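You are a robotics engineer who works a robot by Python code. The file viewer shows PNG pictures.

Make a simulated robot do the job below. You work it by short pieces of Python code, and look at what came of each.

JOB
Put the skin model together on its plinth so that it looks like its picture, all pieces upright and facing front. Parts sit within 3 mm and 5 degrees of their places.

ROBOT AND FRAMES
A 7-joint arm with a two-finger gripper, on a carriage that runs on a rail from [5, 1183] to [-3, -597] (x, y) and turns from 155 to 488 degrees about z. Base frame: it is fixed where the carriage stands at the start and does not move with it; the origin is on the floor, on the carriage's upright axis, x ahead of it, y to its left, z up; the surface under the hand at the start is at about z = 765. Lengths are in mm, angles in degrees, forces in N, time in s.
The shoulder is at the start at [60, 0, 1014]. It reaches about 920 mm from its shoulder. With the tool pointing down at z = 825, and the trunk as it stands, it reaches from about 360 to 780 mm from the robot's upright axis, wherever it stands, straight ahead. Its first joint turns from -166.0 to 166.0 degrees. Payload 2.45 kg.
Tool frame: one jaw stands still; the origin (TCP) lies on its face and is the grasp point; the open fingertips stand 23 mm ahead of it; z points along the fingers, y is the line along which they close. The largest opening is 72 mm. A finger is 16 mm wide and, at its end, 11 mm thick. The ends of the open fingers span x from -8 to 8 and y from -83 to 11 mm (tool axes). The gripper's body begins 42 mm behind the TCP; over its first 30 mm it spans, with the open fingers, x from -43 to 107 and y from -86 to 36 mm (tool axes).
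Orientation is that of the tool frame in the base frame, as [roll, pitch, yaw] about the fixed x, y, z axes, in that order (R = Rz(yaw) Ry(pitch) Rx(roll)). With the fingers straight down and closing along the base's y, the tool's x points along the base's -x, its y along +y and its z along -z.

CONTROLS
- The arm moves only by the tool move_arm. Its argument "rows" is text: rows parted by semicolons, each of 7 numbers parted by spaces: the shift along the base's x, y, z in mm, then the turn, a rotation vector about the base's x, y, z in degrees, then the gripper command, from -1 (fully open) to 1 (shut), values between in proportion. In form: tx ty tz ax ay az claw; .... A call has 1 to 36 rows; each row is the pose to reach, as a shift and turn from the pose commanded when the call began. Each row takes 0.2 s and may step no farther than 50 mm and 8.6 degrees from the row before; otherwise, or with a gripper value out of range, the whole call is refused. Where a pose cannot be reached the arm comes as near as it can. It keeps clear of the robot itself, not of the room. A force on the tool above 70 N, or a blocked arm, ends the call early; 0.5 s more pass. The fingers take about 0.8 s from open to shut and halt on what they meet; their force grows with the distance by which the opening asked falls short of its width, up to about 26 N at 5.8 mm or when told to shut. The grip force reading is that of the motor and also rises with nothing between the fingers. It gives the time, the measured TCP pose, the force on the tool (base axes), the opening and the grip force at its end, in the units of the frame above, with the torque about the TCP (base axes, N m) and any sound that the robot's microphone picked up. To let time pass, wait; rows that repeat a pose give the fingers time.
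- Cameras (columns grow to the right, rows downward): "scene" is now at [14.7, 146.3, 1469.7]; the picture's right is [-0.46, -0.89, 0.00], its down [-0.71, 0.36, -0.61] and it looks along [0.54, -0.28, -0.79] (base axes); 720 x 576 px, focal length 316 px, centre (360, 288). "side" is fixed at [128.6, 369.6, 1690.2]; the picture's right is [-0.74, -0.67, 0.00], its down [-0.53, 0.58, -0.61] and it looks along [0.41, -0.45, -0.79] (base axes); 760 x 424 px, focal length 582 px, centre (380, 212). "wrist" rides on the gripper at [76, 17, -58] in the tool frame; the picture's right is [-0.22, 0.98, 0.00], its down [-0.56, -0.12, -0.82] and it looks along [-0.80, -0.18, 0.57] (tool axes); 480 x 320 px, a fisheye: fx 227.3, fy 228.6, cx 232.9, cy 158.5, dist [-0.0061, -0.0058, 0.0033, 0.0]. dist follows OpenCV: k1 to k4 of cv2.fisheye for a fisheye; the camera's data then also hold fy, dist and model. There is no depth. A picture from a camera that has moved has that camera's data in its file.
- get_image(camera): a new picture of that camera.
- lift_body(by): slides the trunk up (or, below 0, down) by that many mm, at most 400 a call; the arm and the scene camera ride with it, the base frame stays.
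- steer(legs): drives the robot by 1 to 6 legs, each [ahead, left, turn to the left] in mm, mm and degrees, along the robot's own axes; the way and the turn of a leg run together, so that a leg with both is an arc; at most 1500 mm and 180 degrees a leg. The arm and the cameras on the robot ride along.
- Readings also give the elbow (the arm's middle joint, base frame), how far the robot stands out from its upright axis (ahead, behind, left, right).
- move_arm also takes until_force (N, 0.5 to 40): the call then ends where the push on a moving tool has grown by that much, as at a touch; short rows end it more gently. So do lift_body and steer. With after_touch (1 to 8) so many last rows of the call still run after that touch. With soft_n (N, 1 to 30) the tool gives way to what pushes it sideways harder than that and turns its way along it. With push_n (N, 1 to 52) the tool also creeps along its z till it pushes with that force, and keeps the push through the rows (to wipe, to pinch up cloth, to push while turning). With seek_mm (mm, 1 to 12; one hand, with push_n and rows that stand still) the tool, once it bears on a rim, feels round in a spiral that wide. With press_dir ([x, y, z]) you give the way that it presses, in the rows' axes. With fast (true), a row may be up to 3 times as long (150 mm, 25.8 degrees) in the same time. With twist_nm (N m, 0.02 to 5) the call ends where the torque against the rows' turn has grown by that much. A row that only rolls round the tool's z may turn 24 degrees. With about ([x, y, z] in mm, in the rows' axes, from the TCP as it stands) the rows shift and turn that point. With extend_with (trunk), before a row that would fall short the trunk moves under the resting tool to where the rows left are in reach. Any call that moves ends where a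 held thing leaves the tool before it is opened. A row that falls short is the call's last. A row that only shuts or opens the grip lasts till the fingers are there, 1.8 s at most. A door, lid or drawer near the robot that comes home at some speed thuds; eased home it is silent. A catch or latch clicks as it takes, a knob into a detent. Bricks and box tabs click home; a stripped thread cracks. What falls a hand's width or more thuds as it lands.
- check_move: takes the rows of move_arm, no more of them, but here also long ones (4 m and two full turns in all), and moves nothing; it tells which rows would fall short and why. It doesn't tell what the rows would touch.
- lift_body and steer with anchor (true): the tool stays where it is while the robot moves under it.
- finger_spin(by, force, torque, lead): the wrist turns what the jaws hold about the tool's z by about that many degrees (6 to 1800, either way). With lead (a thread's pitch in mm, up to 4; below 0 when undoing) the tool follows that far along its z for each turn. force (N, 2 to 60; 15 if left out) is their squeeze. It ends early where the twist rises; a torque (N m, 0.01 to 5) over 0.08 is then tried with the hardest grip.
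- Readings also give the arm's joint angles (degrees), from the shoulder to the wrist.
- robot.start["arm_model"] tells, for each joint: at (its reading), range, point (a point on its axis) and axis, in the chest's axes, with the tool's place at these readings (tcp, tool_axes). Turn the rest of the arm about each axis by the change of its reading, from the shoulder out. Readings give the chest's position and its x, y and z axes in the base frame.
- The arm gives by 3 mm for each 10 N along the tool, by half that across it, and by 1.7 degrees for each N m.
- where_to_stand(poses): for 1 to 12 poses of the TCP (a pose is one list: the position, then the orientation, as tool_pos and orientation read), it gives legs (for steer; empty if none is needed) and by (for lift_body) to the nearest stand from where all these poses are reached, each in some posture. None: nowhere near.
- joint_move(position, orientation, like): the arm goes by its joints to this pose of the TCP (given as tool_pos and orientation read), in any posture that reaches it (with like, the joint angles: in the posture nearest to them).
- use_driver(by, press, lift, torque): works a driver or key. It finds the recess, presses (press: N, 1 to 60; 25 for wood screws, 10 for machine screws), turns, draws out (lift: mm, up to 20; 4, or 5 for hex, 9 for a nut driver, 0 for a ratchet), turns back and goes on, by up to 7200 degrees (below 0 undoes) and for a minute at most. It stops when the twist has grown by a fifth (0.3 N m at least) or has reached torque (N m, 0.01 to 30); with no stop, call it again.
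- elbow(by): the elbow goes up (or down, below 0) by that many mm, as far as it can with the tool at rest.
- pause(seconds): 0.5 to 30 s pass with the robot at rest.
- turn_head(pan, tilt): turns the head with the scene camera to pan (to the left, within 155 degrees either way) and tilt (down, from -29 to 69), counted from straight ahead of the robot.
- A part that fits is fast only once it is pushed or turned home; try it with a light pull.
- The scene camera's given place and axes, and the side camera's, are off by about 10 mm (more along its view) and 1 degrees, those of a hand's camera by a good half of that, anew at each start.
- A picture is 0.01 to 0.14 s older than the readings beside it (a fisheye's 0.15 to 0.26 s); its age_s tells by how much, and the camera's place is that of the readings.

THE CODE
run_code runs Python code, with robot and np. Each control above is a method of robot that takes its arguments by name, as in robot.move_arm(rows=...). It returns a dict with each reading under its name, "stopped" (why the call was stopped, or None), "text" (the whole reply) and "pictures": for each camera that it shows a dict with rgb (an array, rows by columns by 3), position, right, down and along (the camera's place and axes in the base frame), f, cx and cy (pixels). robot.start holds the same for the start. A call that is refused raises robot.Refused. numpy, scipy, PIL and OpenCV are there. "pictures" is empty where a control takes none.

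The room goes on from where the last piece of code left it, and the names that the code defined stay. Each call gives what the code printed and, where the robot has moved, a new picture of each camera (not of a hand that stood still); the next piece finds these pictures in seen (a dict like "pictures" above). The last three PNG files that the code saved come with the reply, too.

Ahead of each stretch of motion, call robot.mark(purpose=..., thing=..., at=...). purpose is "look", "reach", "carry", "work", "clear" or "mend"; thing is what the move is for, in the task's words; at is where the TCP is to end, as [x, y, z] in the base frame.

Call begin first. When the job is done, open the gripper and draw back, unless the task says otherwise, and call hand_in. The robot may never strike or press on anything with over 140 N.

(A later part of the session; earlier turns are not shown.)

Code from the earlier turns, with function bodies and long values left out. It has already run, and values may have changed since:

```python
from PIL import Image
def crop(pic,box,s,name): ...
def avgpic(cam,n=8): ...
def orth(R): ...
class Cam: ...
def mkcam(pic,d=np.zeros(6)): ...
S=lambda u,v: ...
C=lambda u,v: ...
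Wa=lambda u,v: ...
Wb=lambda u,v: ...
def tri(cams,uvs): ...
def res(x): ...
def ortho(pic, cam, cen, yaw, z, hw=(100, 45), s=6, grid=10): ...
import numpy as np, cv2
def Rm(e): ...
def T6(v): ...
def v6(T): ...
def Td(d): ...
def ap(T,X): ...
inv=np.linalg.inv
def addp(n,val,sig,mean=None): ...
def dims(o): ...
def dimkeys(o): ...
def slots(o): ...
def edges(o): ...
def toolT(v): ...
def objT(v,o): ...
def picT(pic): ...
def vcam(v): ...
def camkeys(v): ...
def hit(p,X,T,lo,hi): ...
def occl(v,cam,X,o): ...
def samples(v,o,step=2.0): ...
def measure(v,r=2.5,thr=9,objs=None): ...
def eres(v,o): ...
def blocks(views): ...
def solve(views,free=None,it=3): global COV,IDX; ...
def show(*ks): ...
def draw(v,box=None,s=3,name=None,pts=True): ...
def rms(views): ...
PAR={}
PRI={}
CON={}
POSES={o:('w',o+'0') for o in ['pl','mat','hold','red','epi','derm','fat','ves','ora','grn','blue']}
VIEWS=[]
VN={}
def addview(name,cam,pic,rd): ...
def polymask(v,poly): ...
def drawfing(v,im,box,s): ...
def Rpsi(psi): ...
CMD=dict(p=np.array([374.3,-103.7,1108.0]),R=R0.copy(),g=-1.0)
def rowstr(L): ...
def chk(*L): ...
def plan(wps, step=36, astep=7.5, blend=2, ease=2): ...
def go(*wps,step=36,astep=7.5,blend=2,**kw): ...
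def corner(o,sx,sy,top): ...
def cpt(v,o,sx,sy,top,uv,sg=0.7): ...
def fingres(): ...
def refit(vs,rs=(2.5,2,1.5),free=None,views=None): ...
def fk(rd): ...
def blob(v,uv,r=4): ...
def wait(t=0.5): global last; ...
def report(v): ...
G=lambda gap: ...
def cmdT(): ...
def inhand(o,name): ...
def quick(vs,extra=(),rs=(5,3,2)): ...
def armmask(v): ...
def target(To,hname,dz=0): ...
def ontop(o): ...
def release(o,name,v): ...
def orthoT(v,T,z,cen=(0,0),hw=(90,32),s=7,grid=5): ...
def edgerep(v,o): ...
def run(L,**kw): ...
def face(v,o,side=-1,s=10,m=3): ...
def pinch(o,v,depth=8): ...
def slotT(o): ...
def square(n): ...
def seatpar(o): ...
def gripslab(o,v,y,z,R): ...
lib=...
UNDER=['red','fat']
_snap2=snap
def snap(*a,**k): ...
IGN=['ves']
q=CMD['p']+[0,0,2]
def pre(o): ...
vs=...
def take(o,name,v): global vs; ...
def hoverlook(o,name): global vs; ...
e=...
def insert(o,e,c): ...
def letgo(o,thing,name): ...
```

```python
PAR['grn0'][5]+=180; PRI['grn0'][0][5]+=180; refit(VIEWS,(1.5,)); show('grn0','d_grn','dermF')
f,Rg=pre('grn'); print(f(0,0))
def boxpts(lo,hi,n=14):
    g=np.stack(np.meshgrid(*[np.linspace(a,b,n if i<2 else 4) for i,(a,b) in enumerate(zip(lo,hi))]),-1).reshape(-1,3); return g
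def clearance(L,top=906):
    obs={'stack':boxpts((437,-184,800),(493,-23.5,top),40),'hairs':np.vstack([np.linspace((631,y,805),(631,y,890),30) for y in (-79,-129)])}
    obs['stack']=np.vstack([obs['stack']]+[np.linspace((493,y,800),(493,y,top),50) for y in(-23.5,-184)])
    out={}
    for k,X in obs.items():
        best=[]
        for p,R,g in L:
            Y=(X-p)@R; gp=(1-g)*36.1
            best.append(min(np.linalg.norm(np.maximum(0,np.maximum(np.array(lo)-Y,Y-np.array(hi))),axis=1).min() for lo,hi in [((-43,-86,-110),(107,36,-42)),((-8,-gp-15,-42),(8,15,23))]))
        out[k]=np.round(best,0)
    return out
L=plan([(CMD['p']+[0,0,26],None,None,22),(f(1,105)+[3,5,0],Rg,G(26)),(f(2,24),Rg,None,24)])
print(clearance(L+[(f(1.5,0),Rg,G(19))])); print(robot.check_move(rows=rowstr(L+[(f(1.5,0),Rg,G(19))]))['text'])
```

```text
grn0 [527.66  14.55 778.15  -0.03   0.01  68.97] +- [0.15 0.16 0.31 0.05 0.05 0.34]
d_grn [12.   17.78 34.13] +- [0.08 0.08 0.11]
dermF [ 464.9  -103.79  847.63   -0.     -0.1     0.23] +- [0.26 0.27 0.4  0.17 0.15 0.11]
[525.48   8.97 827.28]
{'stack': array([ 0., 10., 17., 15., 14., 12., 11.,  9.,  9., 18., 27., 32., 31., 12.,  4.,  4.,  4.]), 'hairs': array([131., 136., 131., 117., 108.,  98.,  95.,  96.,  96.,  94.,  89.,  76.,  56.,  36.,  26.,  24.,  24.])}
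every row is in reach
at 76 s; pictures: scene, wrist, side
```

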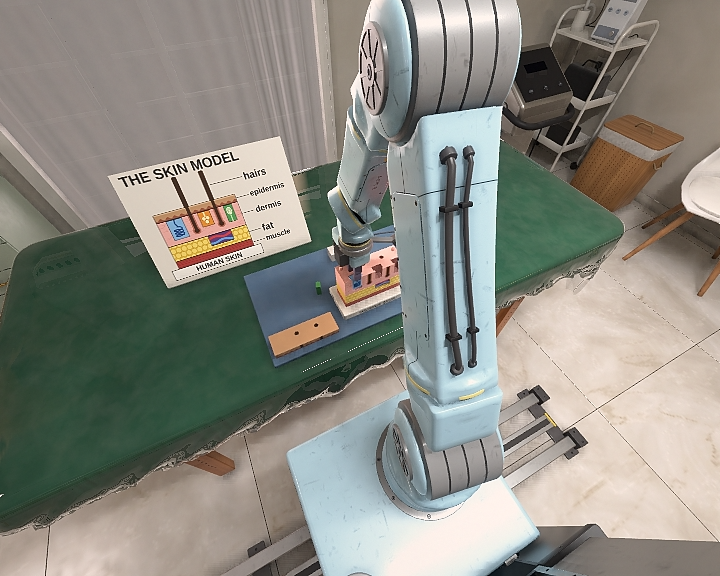

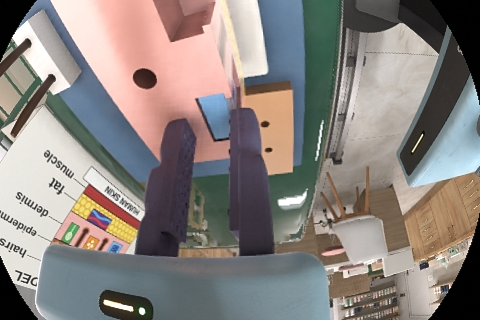

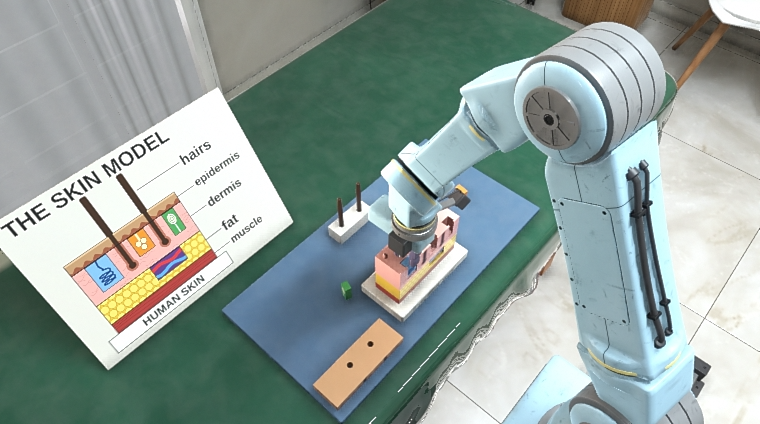

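```python
robot.mark(purpose='reach',thing='green nerve insert',at=list(f(0,0)))
go((CMD['p']+[0,0,28],None,None,22),(f(1,110)+[3,5,0],Rg,G(24)),(f(1.2,35),Rg,None,24))
wait()
vs=snap('v24'); quick(vs,[]); report(vs[0]); show('grn0','d_grn','dermF'); rms(vs)
draw(vs[0],None,3,'a.png'); draw(vs[1],(280,150,460,330),6,'b.png');
```

```text
stopped None | cmd [525.03   7.87 862.28] | clock 79.9; tool_pos [523.7, 7.4, 861.2]; orientation [-179.7, 0.0, -20.9]; ft_force [-0.2, -0.1, 0.3]; moment [0.01, 0.02, 0.0]; finger_gap 22.6; grip_force 0.1; joint angles [11.8, 38.8, 17.0, 114.4, -30.2, 34.3, -147.5]; joints allow a turn about the tool's z of [360.0, -50.0]; chest position [-0.2, -0.1, 1012.6];
   rest: clock 80.4; tool_pos [523.6, 7.5, 861.7]; orientation [-179.7, 0.0, -20.9]; ft_force [-0.2, 0.1, -0.6]; mean force [-0.29, -0.07, -0.09]; moment [0.03, 0.02, -0.03]; finger_gap 22.6; grip_force 0.0; joint angles [11.8, 38.7, 17.0, 114.4, -30.1, 34.4, -147.5]; chest position [-0.4, -0.1, 1012.6];
   snap tool [ 524.16    8.04  862.33 -179.77   -0.09  -20.95] cam-derived [ 523.84    8.74  863.01 -179.85   -0.17  -21.01]
v24_wrist tool [ 524.3     8.04  861.98 -179.74   -0.01  -20.88] | minus cmd [-0.73  0.17 -0.3 ] [ 0.24 -0.1   0.15] | minus reading [0.7  0.54 0.28] | minus cam [ 0.46 -0.7  -1.04]
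grn0 [527.58  14.56 778.21  -0.04  -0.    68.86] +- [0.14 0.15 0.31 0.05 0.05 0.29]
d_grn [11.99 17.74 34.14] +- [0.07 0.07 0.1 ]
dermF [ 465.01 -103.9   847.58   -0.02    0.      0.24] +- [0.19 0.18 0.33 0.08 0.09 0.09]
v24_wrist wrist {'pl': (90, 0.9), 'red': (68, 0.37), 'epi': (80, 0.22), 'derm': (162, 0.17), 'fat': (77, 0.12), 'grn': (77, 0.31)}
v24_side side {'pl': (105, 0.22), 'red': (68, 0.05), 'epi': (133, 0.07), 'derm': (184, 0.18), 'fat': (96, 0.14), 'ora': (23, 0.23), 'grn': (21, 0.21)}
v24_scene scene {'pl': (40, 0.49), 'hold': (19, 0.07), 'red': (17, 0.11), 'epi': (106, 0.07), 'derm': (44, 0.15), 'fat': (29, 0.15), 'grn': (11, 0.14)}
at 80 s; pictures: scene, wrist, side, a.png, b.png
```

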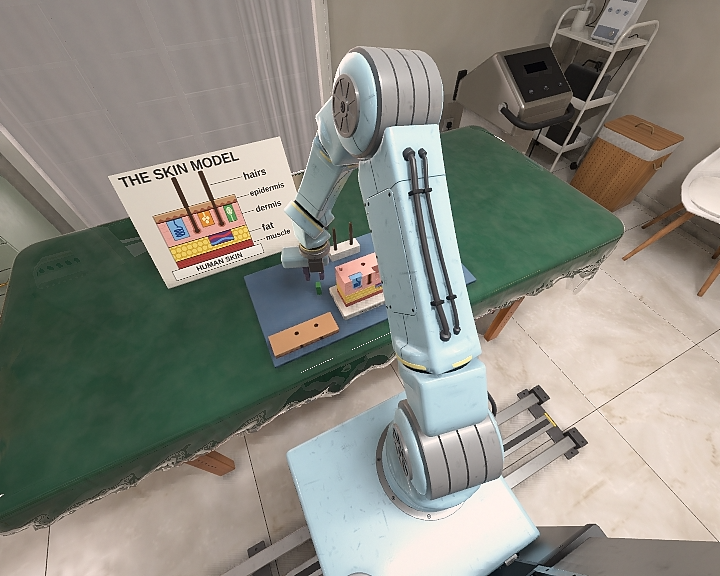

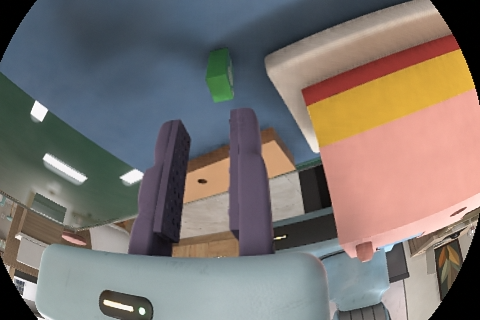

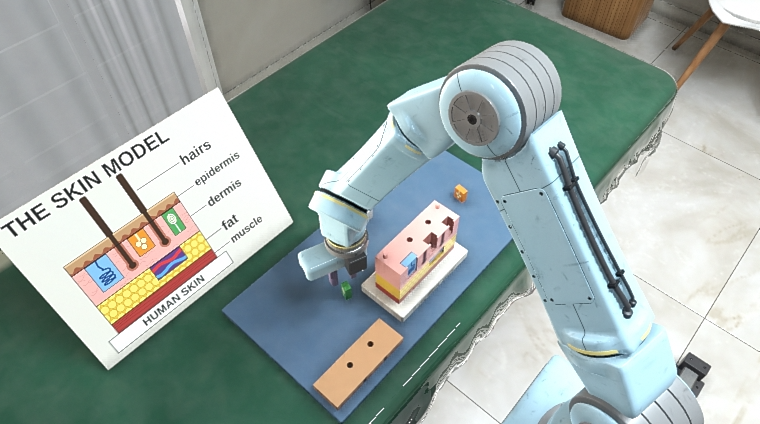

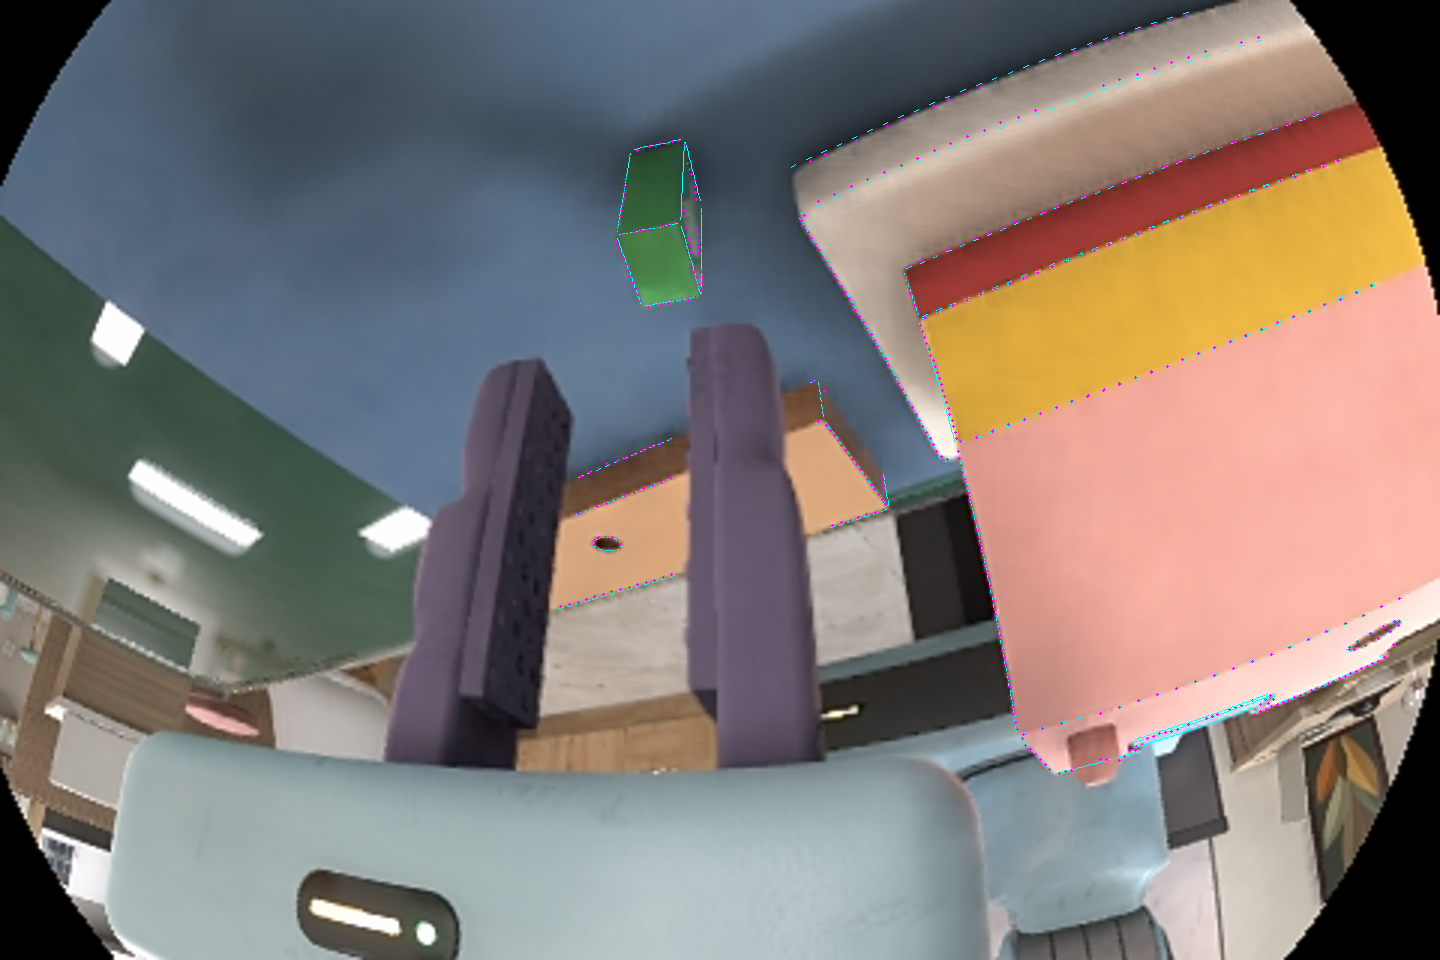

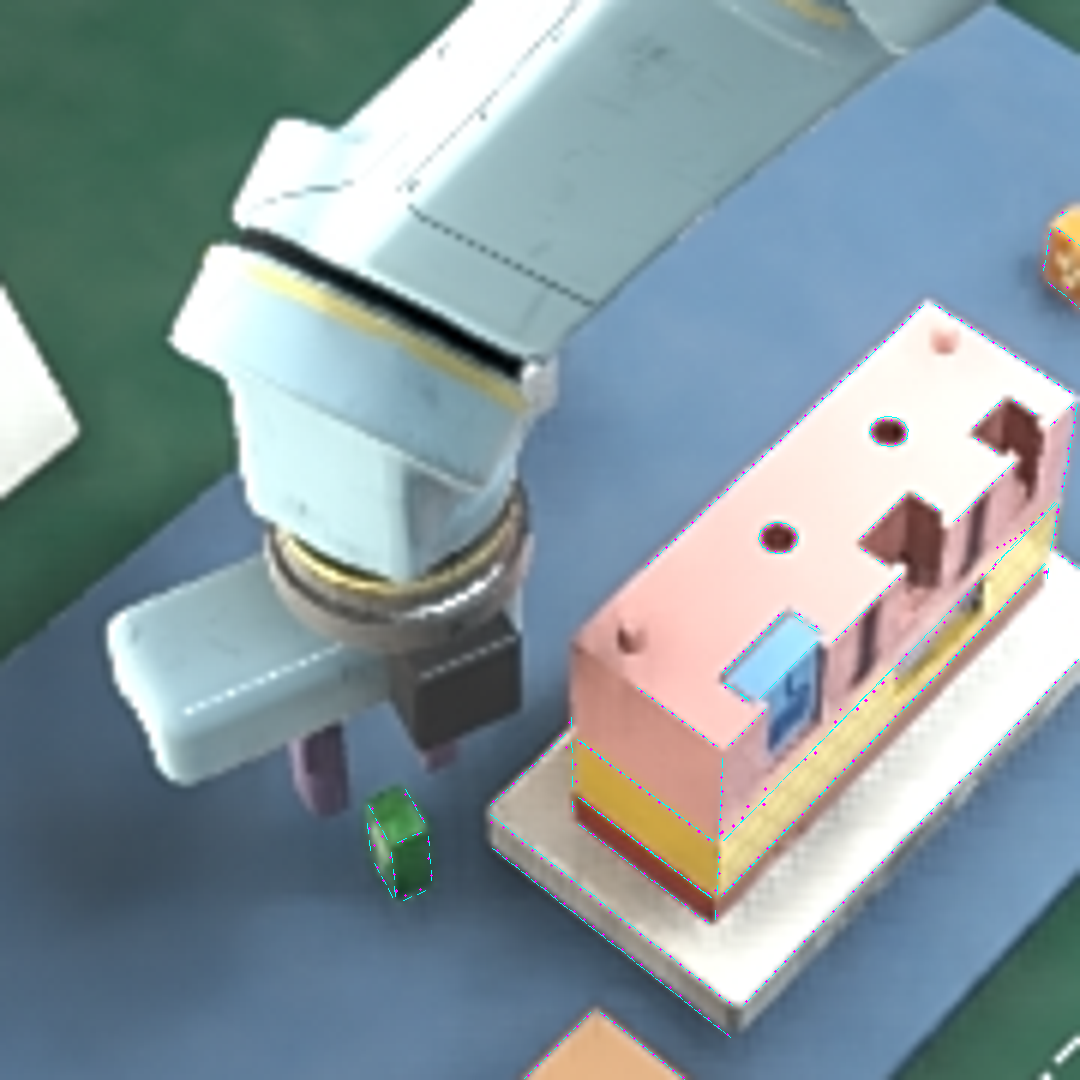

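```python
if take('grn','v25',vs[0]):
    p,R=target(slotT('grn'),'grnh'); R=Rpsi(90.2); p=slotT('grn')[:3,3]-R@PAR['grnh'][:3]; print(p)
    robot.mark(purpose='carry',thing='green nerve insert',at=list(p+[0,0,-25]))
    q=CMD['p'].copy()
    go((q+[1,2,40],None,None,22),([q[0]+2,q[1]+3,p[2]+26],),(p+[3,6,22],R),(p+[0,0,3],None,None,10))
    e=hoverlook('grn','v26')
```

```text
stopped None | cmd [525.68   7.68 827.65] | clock 82.2; tool_pos [524.0, 7.7, 826.9]; orientation [-179.7, 0.1, -20.9]; ft_force [0.8, 0.0, -0.6]; moment [-0.03, 0.03, -0.01]; finger_gap 19.9; grip_force 0.1; joint angles [10.4, 42.8, 14.9, 114.4, -31.1, 29.6, -144.4]; joints allow a turn about the tool's z of [360.0, -50.0]; chest position [-0.4, -0.1, 1012.6];
stopped None | cmd [526.08   8.71 827.65] | clock 83.2; tool_pos [526.0, 7.0, 827.1]; orientation [-179.7, 0.1, -20.9]; ft_force [-0.6, 0.5, 1.2]; mean force [0.2, 0.0, 0.56]; moment [-0.02, 0.03, -0.01]; finger_gap 10.8; grip_force 25.7; joint angles [10.3, 42.9, 15.0, 114.3, -31.1, 29.6, -144.3]; joints allow a turn about the tool's z of [360.0, -50.0]; chest position [-0.4, -0.1, 1012.6];
   snap tool [ 525.85    7.98  827.51 -179.74   -0.02  -20.91] cam-derived [ 525.47    8.23  827.78 -179.77   -0.14  -20.92]
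grnh [ -1.78  -6.2   50.22 179.81  -0.01 -89.99] +- [0.39 0.16 0.5  0.26 0.25 0.28]
d_grn [11.96 17.73 34.15] +- [0.06 0.07 0.1 ]
v25_wrist tool [ 525.43    8.41  827.32 -179.79    0.07  -20.9 ] | minus cmd [-0.65 -0.3  -0.32] [ 0.22 -0.01  0.24] | minus reading [-0.57  1.41  0.22] | minus cam [-0.04  0.18 -0.46]
[ 441.3  -163.4   947.66]
stopped None | cmd [ 441.3  -163.4   950.66] | clock 87.2; tool_pos [441.8, -164.3, 949.0]; orientation [179.9, 0.1, -89.7]; ft_force [0.5, -0.2, 0.1]; moment [0.01, -0.02, -0.03]; finger_gap 10.8; grip_force 25.6; joint angles [26.2, 23.3, 3.7, 121.2, -13.2, 41.5, -121.8]; joints allow a turn about the tool's z of [360.0, -90.0]; chest position [0.8, 0.5, 1014.0];
   rest: clock 87.7; tool_pos [441.8, -164.2, 949.2]; orientation [179.9, 0.1, -89.7]; ft_force [0.3, -0.8, 0.0]; mean force [0.46, 0.29, -0.03]; moment [-0.01, -0.01, -0.01]; finger_gap 10.8; grip_force 25.7; joint angles [26.2, 23.2, 3.7, 121.2, -13.2, 41.6, -121.9]; chest position [0.8, 0.5, 1014.0];
   snap tool [ 441.36 -163.57  949.72  179.85    0.11  -89.72] cam-derived [ 440.97 -163.11  949.29  179.81    0.11  -89.75]
grnh [ -1.83  -6.12  50.21 179.85   0.04 -89.95] +- [0.28 0.14 0.4  0.21 0.23 0.25]
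dermF [ 465.31 -103.82  847.56    0.14   -0.08    0.3 ] +- [0.16 0.16 0.31 0.06 0.08 0.06]
slot [16.35  3.3   3.  ] +- [0.03 0.5  0.5 ]
s_grn [-57.83  18.93  34.5 ] +- [0.09 0.16 1.  ]
d_grn [11.92 17.71 34.14] +- [0.06 0.07 0.1 ]
v26_wrist tool [ 441.35 -163.38  949.65  179.82    0.1   -89.64] | minus cmd [ 0.05  0.01 -1.01] [0.1  0.18 0.16] | minus reading [-0.45  0.82  0.45] | minus cam [ 0.38 -0.27  0.35]
v26_wrist wrist {'pl': (53, 0.23), 'hold': (109, 0.06), 'red': (3, 0.16), 'epi': (50, 0.13), 'derm': (163, 0.13), 'fat': (48, 0.17), 'grn': (64, 0.29)}
v26_side side {'pl': (105, 0.19), 'hold': (73, 0.08), 'red': (68, 0.07), 'epi': (133, 0.08), 'derm': (179, 0.2), 'fat': (100, 0.14), 'grn': (15, 0.43)}
v26_scene scene {'pl': (75, 0.3), 'hold': (45, 0.06), 'red': (36, 0.08), 'epi': (106, 0.07), 'derm': (129, 0.17), 'fat': (58, 0.1), 'grn': (8, 0.31)}
   v26_wrist grn 1 [-5.96 -8.85 34.14] [ 5.96 -8.85 34.14] 10 mean 0.09 sd 0.25
   v26_wrist grn 2 [-5.96  8.85 34.14] [ 5.96  8.85 34.14] 5 mean -0.00 sd 0.15
   v26_wrist grn 4 [-5.96 -8.85  0.  ] [ 5.96 -8.85  0.  ] 9 mean 0.13 sd 0.59
   v26_wrist grn 6 [-5.96 -8.85  0.  ] [-5.96  8.85  0.  ] 11 mean 0.07 sd 0.26
   v26_wrist grn 7 [-5.96 -8.85  0.  ] [-5.96 -8.85 34.14] 14 mean 0.68 sd 0.43
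   v26_wrist grn 8 [-5.96  8.85  0.  ] [-5.96  8.85 34.14] 1 mean 0.28 sd 0.00
   v26_wrist grn 9 [ 5.96 -8.85  0.  ] [ 5.96 -8.85 34.14] 14 mean 0.25 sd 0.21
in slot [-0.44  0.43  2.22 -0.06  0.14  0.01]
at 88 s; pictures: scene, wrist, side, c.png, a.png, b.png
```

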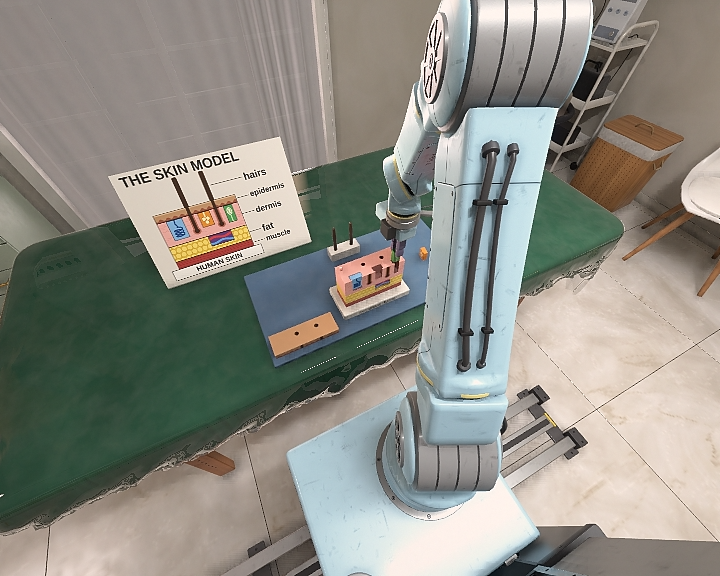

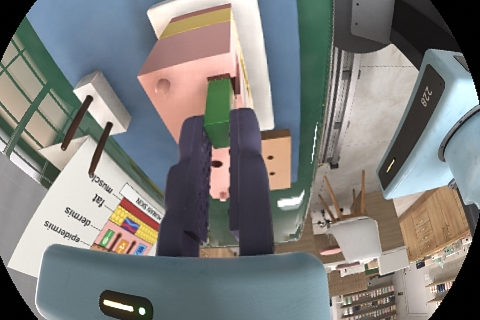

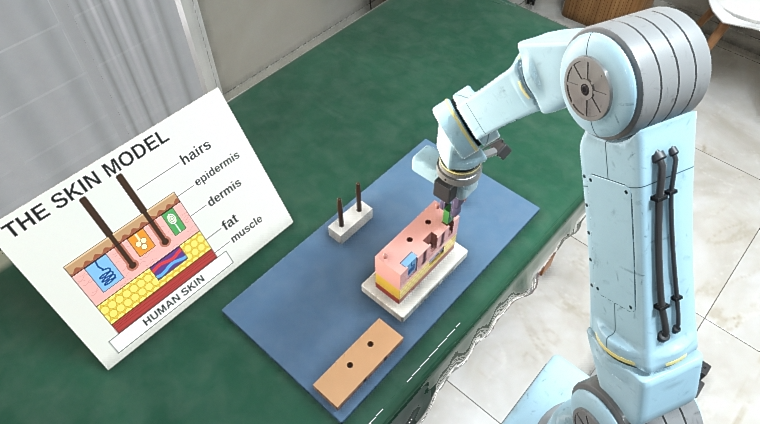

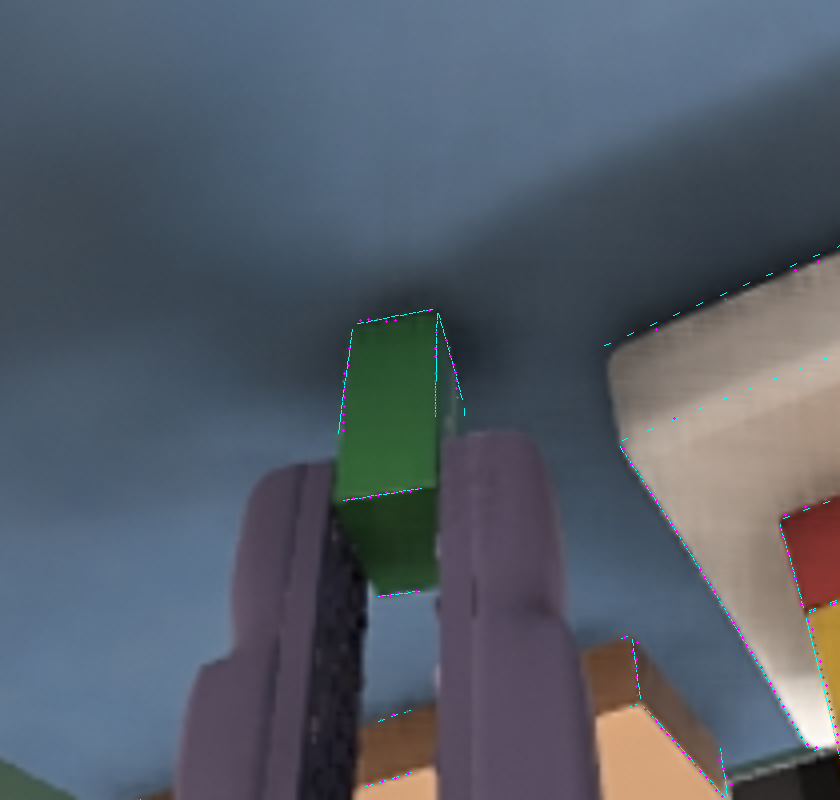

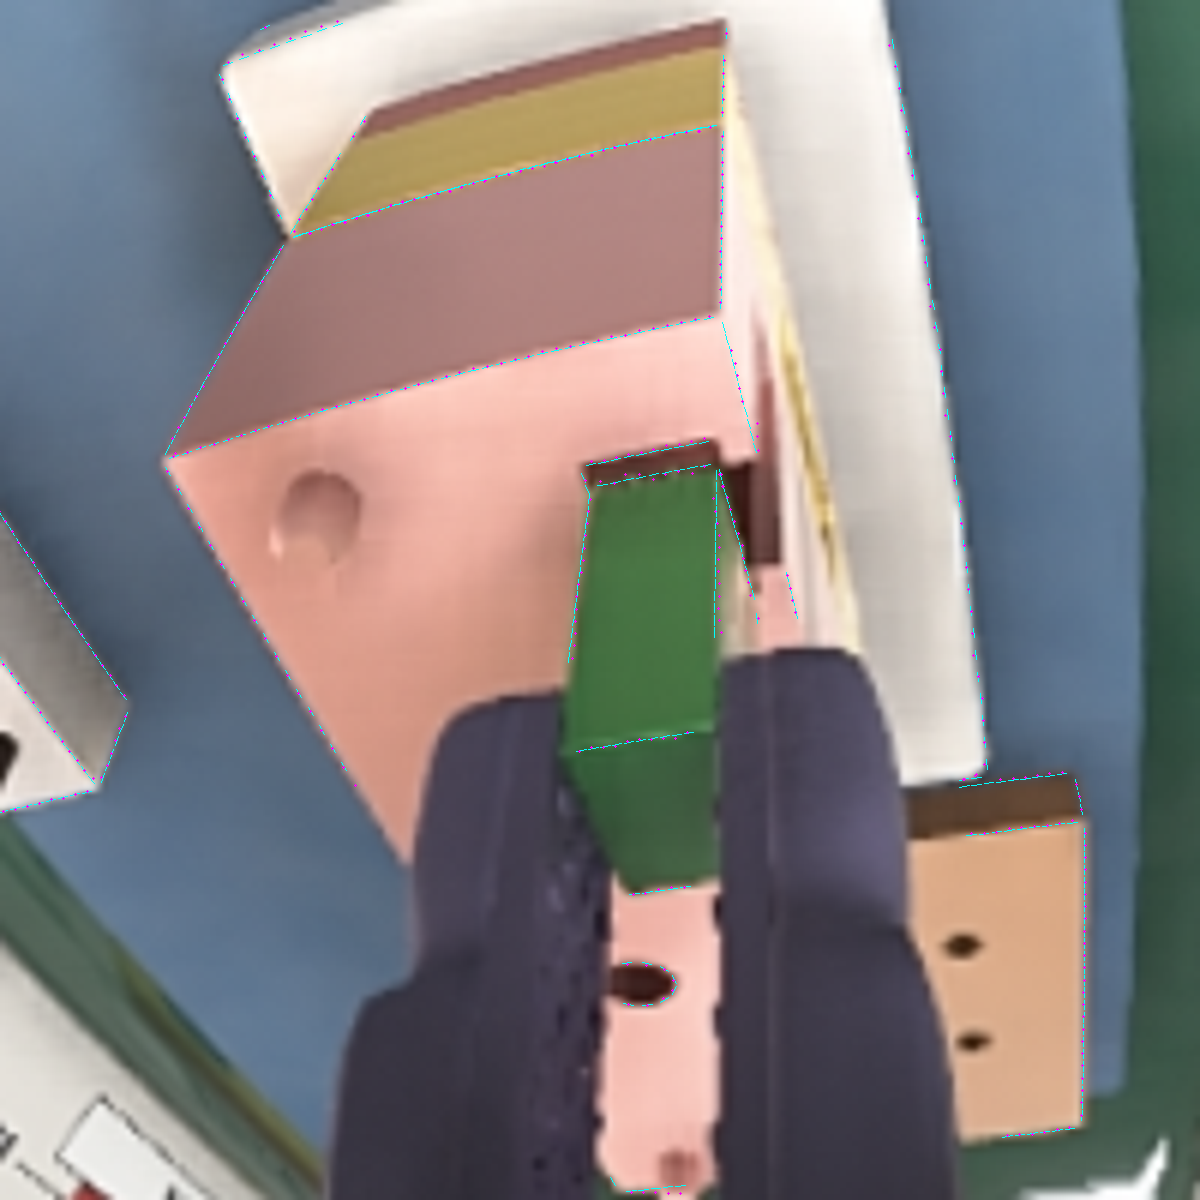

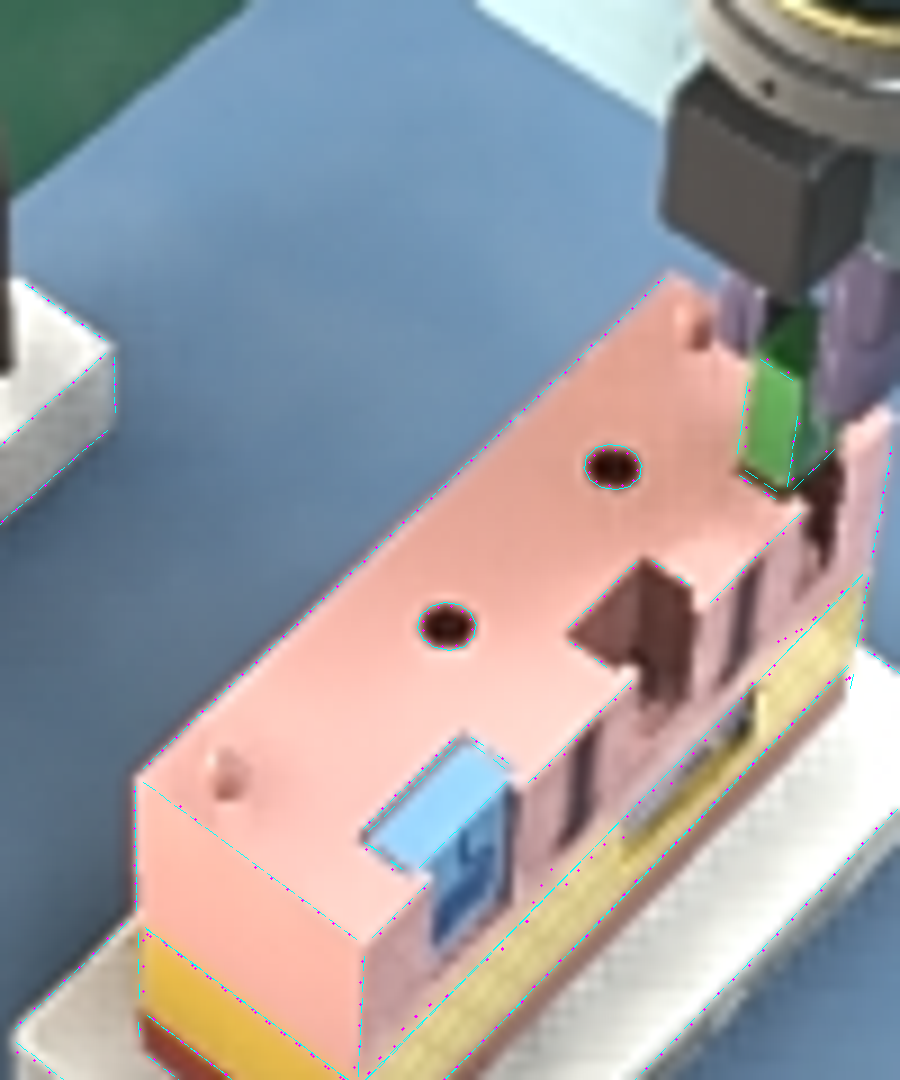

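```python
edgerep(vs[1],'grn'); edgerep(vs[2],'grn')
def gripcon(o,vn):
    v=VN[vn+'_wrist']
    CON['grip_'+o]=(lambda:(PAR[o+'h'][:3]-(inv(toolT(v))@T6(PAR[o+'0']))[:3,3])/[.2,1,.12],[o+'h',o+'0','n_'+v['name']])
gripcon('grn','v25'); solve(VIEWS,it=3); refit([VN['v25_wrist']]+vs,(2,1.5))
show('grnh','d_grn','s_grn','grn0'); report(VN['v25_wrist']); report(vs[0]); print(CON['grip_grn'][0]())
for v in vs: edgerep(v,'grn')
e=v6(inv(slotT('grn'))@objT(vs[0],'grn')); print(e)
draw(vs[1],(432,195,464,235),26,'b.png'); draw(vs[0],(190,60,260,160),11,'a.png');
```

```text
v26_side grn 2 [-5.96  8.85 34.14] [ 5.96  8.85 34.14] 2 mean -0.52 sd 0.01
   v26_side grn 5 [-5.96  8.85  0.  ] [5.96 8.85 0.  ] 2 mean 0.94 sd 0.03
   v26_side grn 6 [-5.96 -8.85  0.  ] [-5.96  8.85  0.  ] 3 mean -0.37 sd 0.33
   v26_side grn 8 [-5.96  8.85  0.  ] [-5.96  8.85 34.14] 4 mean -0.16 sd 0.18
   v26_side grn 10 [5.96 8.85 0.  ] [ 5.96  8.85 34.14] 4 mean -0.52 sd 0.13
   v26_scene grn 6 [-5.96 -8.85  0.  ] [-5.96  8.85  0.  ] 2 mean -0.42 sd 0.06
   v26_scene grn 8 [-5.96  8.85  0.  ] [-5.96  8.85 34.14] 3 mean -0.27 sd 0.28
   v26_scene grn 10 [5.96 8.85 0.  ] [ 5.96  8.85 34.14] 3 mean -0.13 sd 0.20
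grnh [ -0.8   -5.88  49.29 179.66   0.22 -89.82] +- [0.2  0.14 0.33 0.19 0.22 0.25]
d_grn [11.85 17.66 34.08] +- [0.06 0.07 0.09]
s_grn [-57.91  19.08  34.5 ] +- [0.08 0.14 1.  ]
grn0 [527.56  14.59 778.26  -0.03  -0.    69.08] +- [0.14 0.15 0.31 0.05 0.05 0.29]
v25_wrist tool [ 525.69    8.33  827.52 -179.78    0.03  -20.88] | minus cmd [-0.39 -0.38 -0.13] [ 0.21 -0.05  0.26] | minus reading [-0.31  1.33  0.42] | minus cam [ 0.22  0.1  -0.26]
v26_wrist tool [ 441.33 -163.41  949.7   179.81    0.09  -89.65] | minus cmd [ 0.03 -0.01 -0.96] [0.09 0.19 0.15] | minus reading [-0.47  0.79  0.5 ] | minus cam [ 0.35 -0.3   0.41]
[-1.74  0.44  0.1 ]
   v26_wrist grn 1 [-5.93 -8.83 34.08] [ 5.93 -8.83 34.08] 11 mean 0.14 sd 0.30
   v26_wrist grn 2 [-5.93  8.83 34.08] [ 5.93  8.83 34.08] 5 mean -0.11 sd 0.15
   v26_wrist grn 4 [-5.93 -8.83  0.  ] [ 5.93 -8.83  0.  ] 9 mean 0.66 sd 0.63
   v26_wrist grn 6 [-5.93 -8.83  0.  ] [-5.93  8.83  0.  ] 11 mean -0.11 sd 0.25
   v26_wrist grn 7 [-5.93 -8.83  0.  ] [-5.93 -8.83 34.08] 14 mean 0.50 sd 0.41
   v26_wrist grn 8 [-5.93  8.83  0.  ] [-5.93  8.83 34.08] 1 mean 0.23 sd 0.00
   v26_wrist grn 9 [ 5.93 -8.83  0.  ] [ 5.93 -8.83 34.08] 14 mean 0.32 sd 0.19
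   v26_side grn 2 [-5.93  8.83 34.08] [ 5.93  8.83 34.08] 2 mean 0.19 sd 0.03
   v26_side grn 5 [-5.93  8.83  0.  ] [5.93 8.83 0.  ] 2 mean -0.00 sd 0.03
   v26_side grn 6 [-5.93 -8.83  0.  ] [-5.93  8.83  0.  ] 3 mean 0.07 sd 0.61
   v26_side grn 8 [-5.93  8.83  0.  ] [-5.93  8.83 34.08] 3 mean 0.39 sd 0.16
   v26_side grn 10 [5.93 8.83 0.  ] [ 5.93  8.83 34.08] 3 mean -0.08 sd 0.14
   v26_scene grn 6 [-5.93 -8.83  0.  ] [-5.93  8.83  0.  ] 2 mean -0.21 sd 0.11
   v26_scene grn 8 [-5.93  8.83  0.  ] [-5.93  8.83 34.08] 2 mean 0.01 sd 0.22
   v26_scene grn 10 [5.93 8.83 0.  ] [ 5.93  8.83 34.08] 3 mean 0.28 sd 0.24
[-0.7  -0.5   3.15 -0.25 -0.03 -0.13]
at 88 s; pictures: b.png, a.png
```

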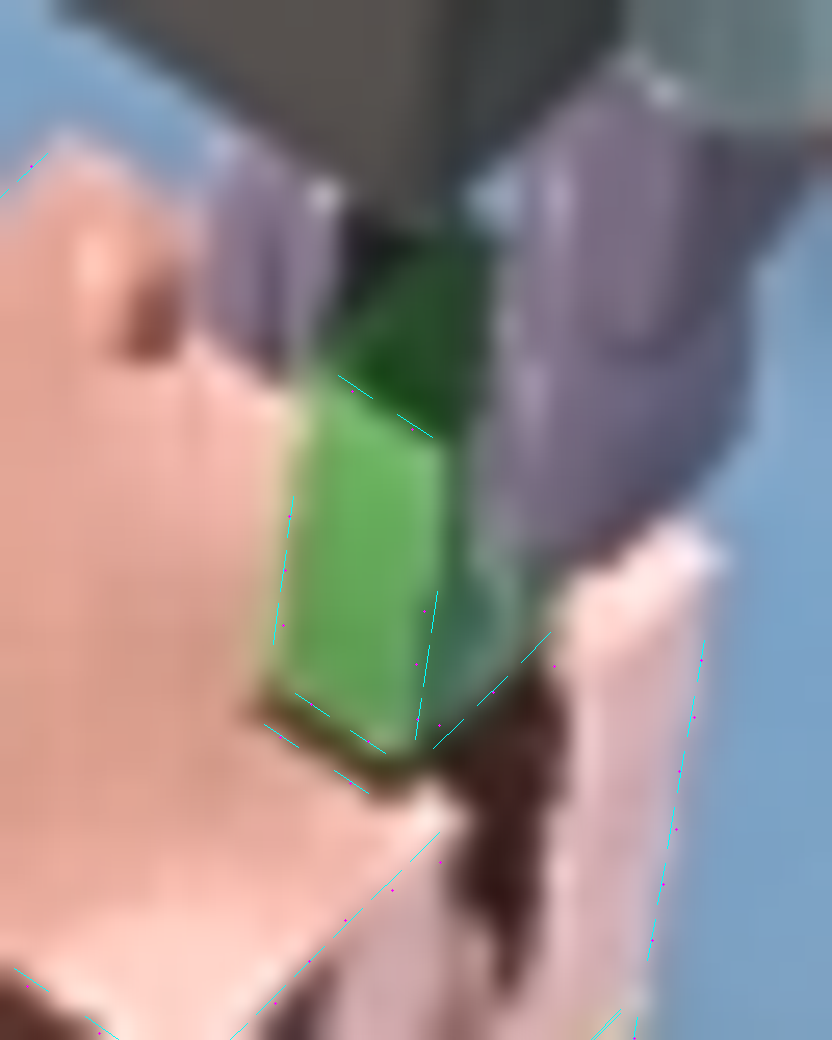

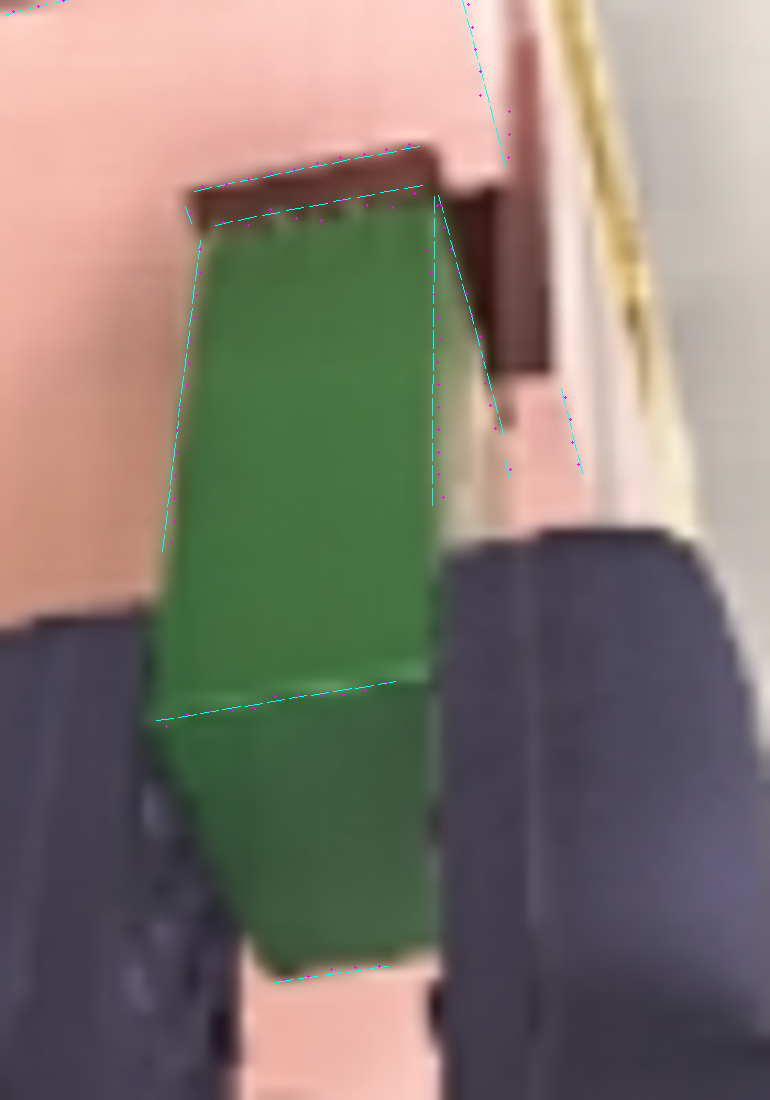

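```python
if insert('grn',e,(.7,.45)): letgo('grn','green nerve insert','v27')
```

```text
stopped None | cmd [ 442.   -162.95  922.42] | clock 89.8; tool_pos [441.7, -163.9, 922.8]; orientation [179.9, 0.1, -89.7]; ft_force [0.7, -1.2, 0.0]; moment [-0.01, -0.01, 0.02]; finger_gap 10.8; grip_force 26.3; joint angles [26.0, 26.3, 3.6, 122.3, -12.4, 36.6, -119.9]; joints allow a turn about the tool's z of [360.0, -90.0]; chest position [0.8, 0.5, 1014.0];
stopped None | cmd [ 441.   -162.95  922.92] | clock 91.1; tool_pos [440.5, -163.4, 922.5]; orientation [179.9, 0.1, -89.7]; ft_force [0.3, 0.8, 0.2]; moment [-0.03, 0.0, 0.0]; finger_gap 19.8; grip_force 0.1; joint angles [26.1, 26.3, 3.6, 122.5, -12.4, 36.5, -120.0]; joints allow a turn about the tool's z of [360.0, -90.0]; chest position [0.8, 0.5, 1014.0];
   snap tool [ 441.18 -163.07  922.89  179.89    0.08  -89.72] cam-derived [ 442.03 -162.87  923.24  179.87    0.06  -89.75]
at 91 s; pictures: scene, wrist, side, a.png
```

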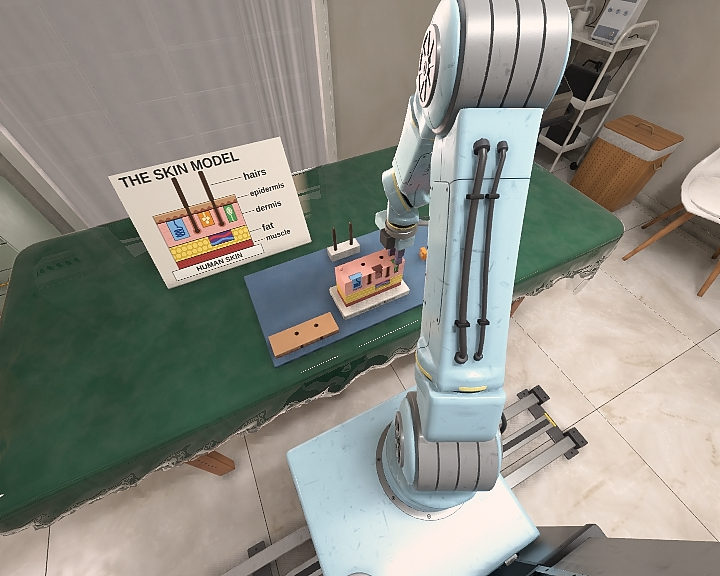

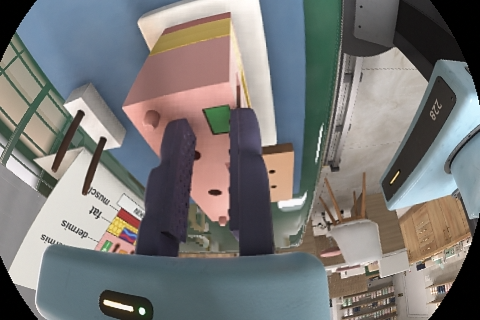

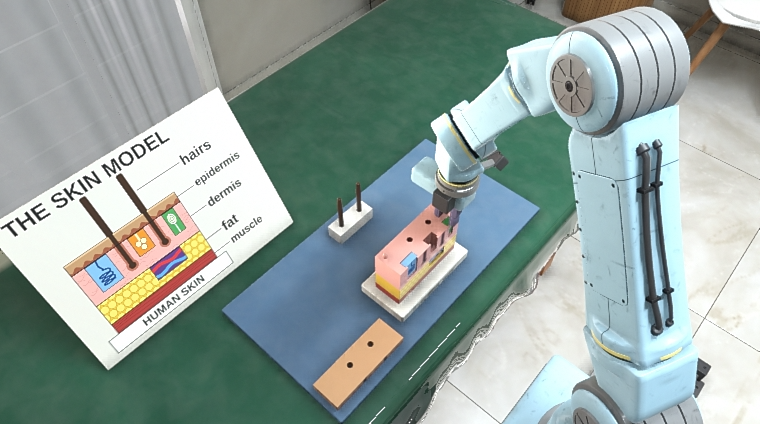

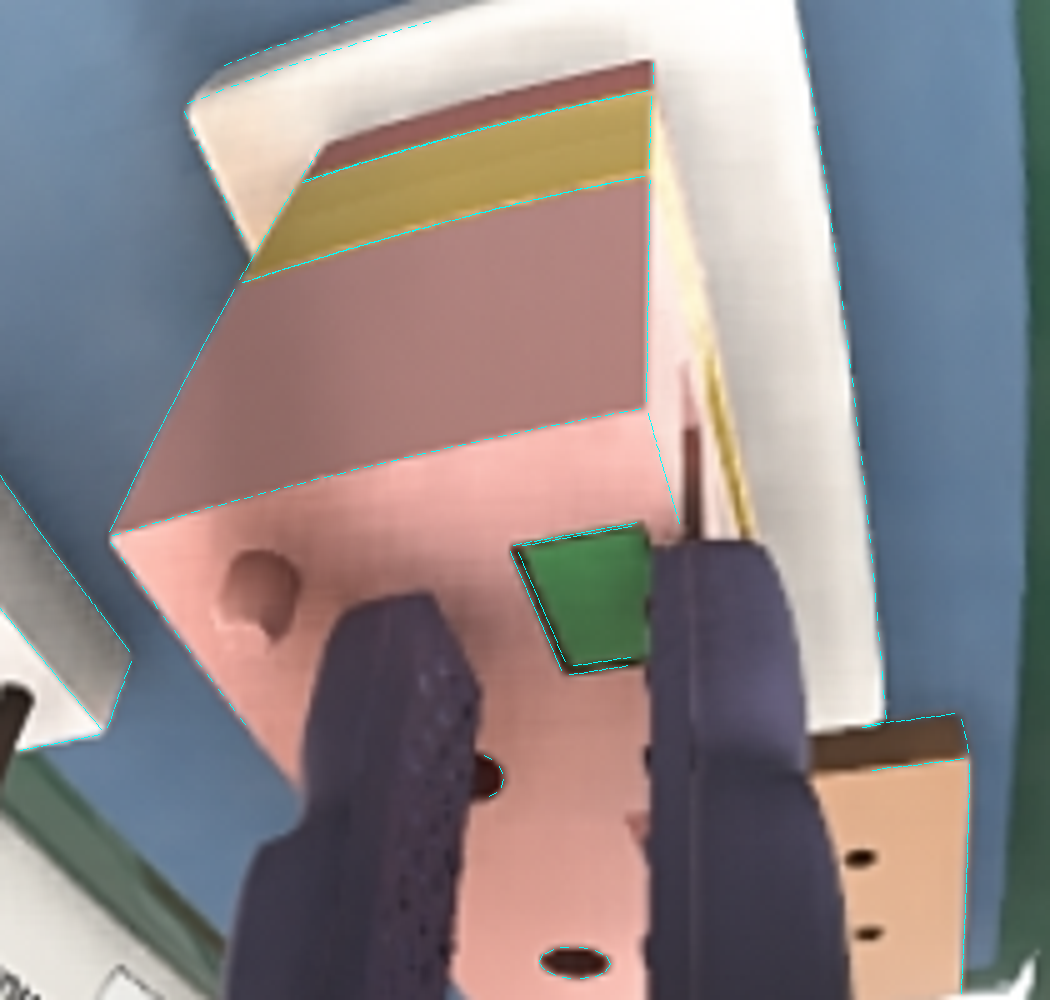

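```python
f,Ro=pre('ora'); robot.mark(purpose='reach',thing='orange oil gland insert',at=list(f(0,0)))
L=plan([(CMD['p']+[0,0,28],None,None,22),([480,-250,940],Rpsi(45),G(26)),(f(3,62),Ro),(f(3,24),Ro,None,22)])
print(clearance(L)); run(L); wait()
vs=snap('v28'); quick(vs,[]); report(vs[0]); show('ora0','d_ora','s_ora'); rms(vs)
draw(vs[0],(110,0,310,200),5,'a.png'); draw(vs[1],(330,150,510,330),6,'b.png');
```

```text
{'stack': array([ 0., 12., 20., 19., 18., 22., 31., 42., 51., 57., 63., 68., 70., 73., 74., 68., 64., 64., 64.]), 'hairs': array([132., 139., 140., 136., 138., 146., 158., 170., 174., 171., 164., 158., 154., 153., 154., 156., 155., 154., 154.])}
stopped None | cmd [ 512.81 -295.37  846.24] | clock 95.3; tool_pos [512.7, -296.2, 848.1]; orientation [-180.0, 0.1, 171.9]; ft_force [-0.4, 0.0, 0.4]; moment [-0.02, -0.01, 0.0]; finger_gap 25.8; grip_force 0.0; joint angles [20.2, 47.5, -19.5, 97.9, 11.8, 44.8, -55.8]; joints allow a turn about the tool's z of [320.0, -170.0]; chest position [-1.0, -0.5, 1013.7];
   rest: clock 95.8; tool_pos [512.7, -296.0, 848.2]; orientation [-180.0, 0.1, 171.9]; ft_force [0.0, 0.6, -0.7]; mean force [0.14, -0.34, -0.13]; moment [-0.04, 0.0, -0.02]; finger_gap 25.8; grip_force 0.1; joint angles [20.2, 47.5, -19.5, 98.0, 11.7, 44.8, -55.9]; chest position [-1.0, -0.4, 1013.7];
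   snap tool [ 513.12 -295.92  847.78  179.96    0.06  171.86] cam-derived [ 513.85 -296.39  848.9   179.93    0.02  171.82]
v28_wrist tool [ 513.59 -295.64  847.36  179.91   -0.01  171.84] | minus cmd [ 0.78 -0.27  1.12] [ 0.1  -0.   -0.21] | minus reading [ 0.89  0.36 -0.84] | minus cam [-0.25  0.75 -1.54]
ora0 [ 511.5  -304.23  778.31    0.03    0.02  -98.2 ] +- [0.2  0.19 0.31 0.05 0.05 0.15]
d_ora [11.86 23.88 28.95] +- [0.05 0.07 0.09]
s_ora [-8.99 25.13 30.  ] +- [0.07 0.07 1.  ]
v28_wrist wrist {'pl': (24, 0.28), 'hold': (88, 0.07), 'red': (16, 0.15), 'fat': (3, 0.39), 'ora': (101, 0.23)}
v28_side side {'pl': (105, 0.2), 'hold': (74, 0.08), 'red': (68, 0.09), 'epi': (133, 0.08), 'derm': (195, 0.16), 'fat': (95, 0.12), 'ora': (12, 0.34)}
v28_scene scene {'pl': (58, 0.29), 'hold': (45, 0.04), 'red': (27, 0.08), 'epi': (106, 0.07), 'derm': (106, 0.18), 'fat': (46, 0.1)}
at 96 s; pictures: scene, wrist, side, a.png, b.png
```

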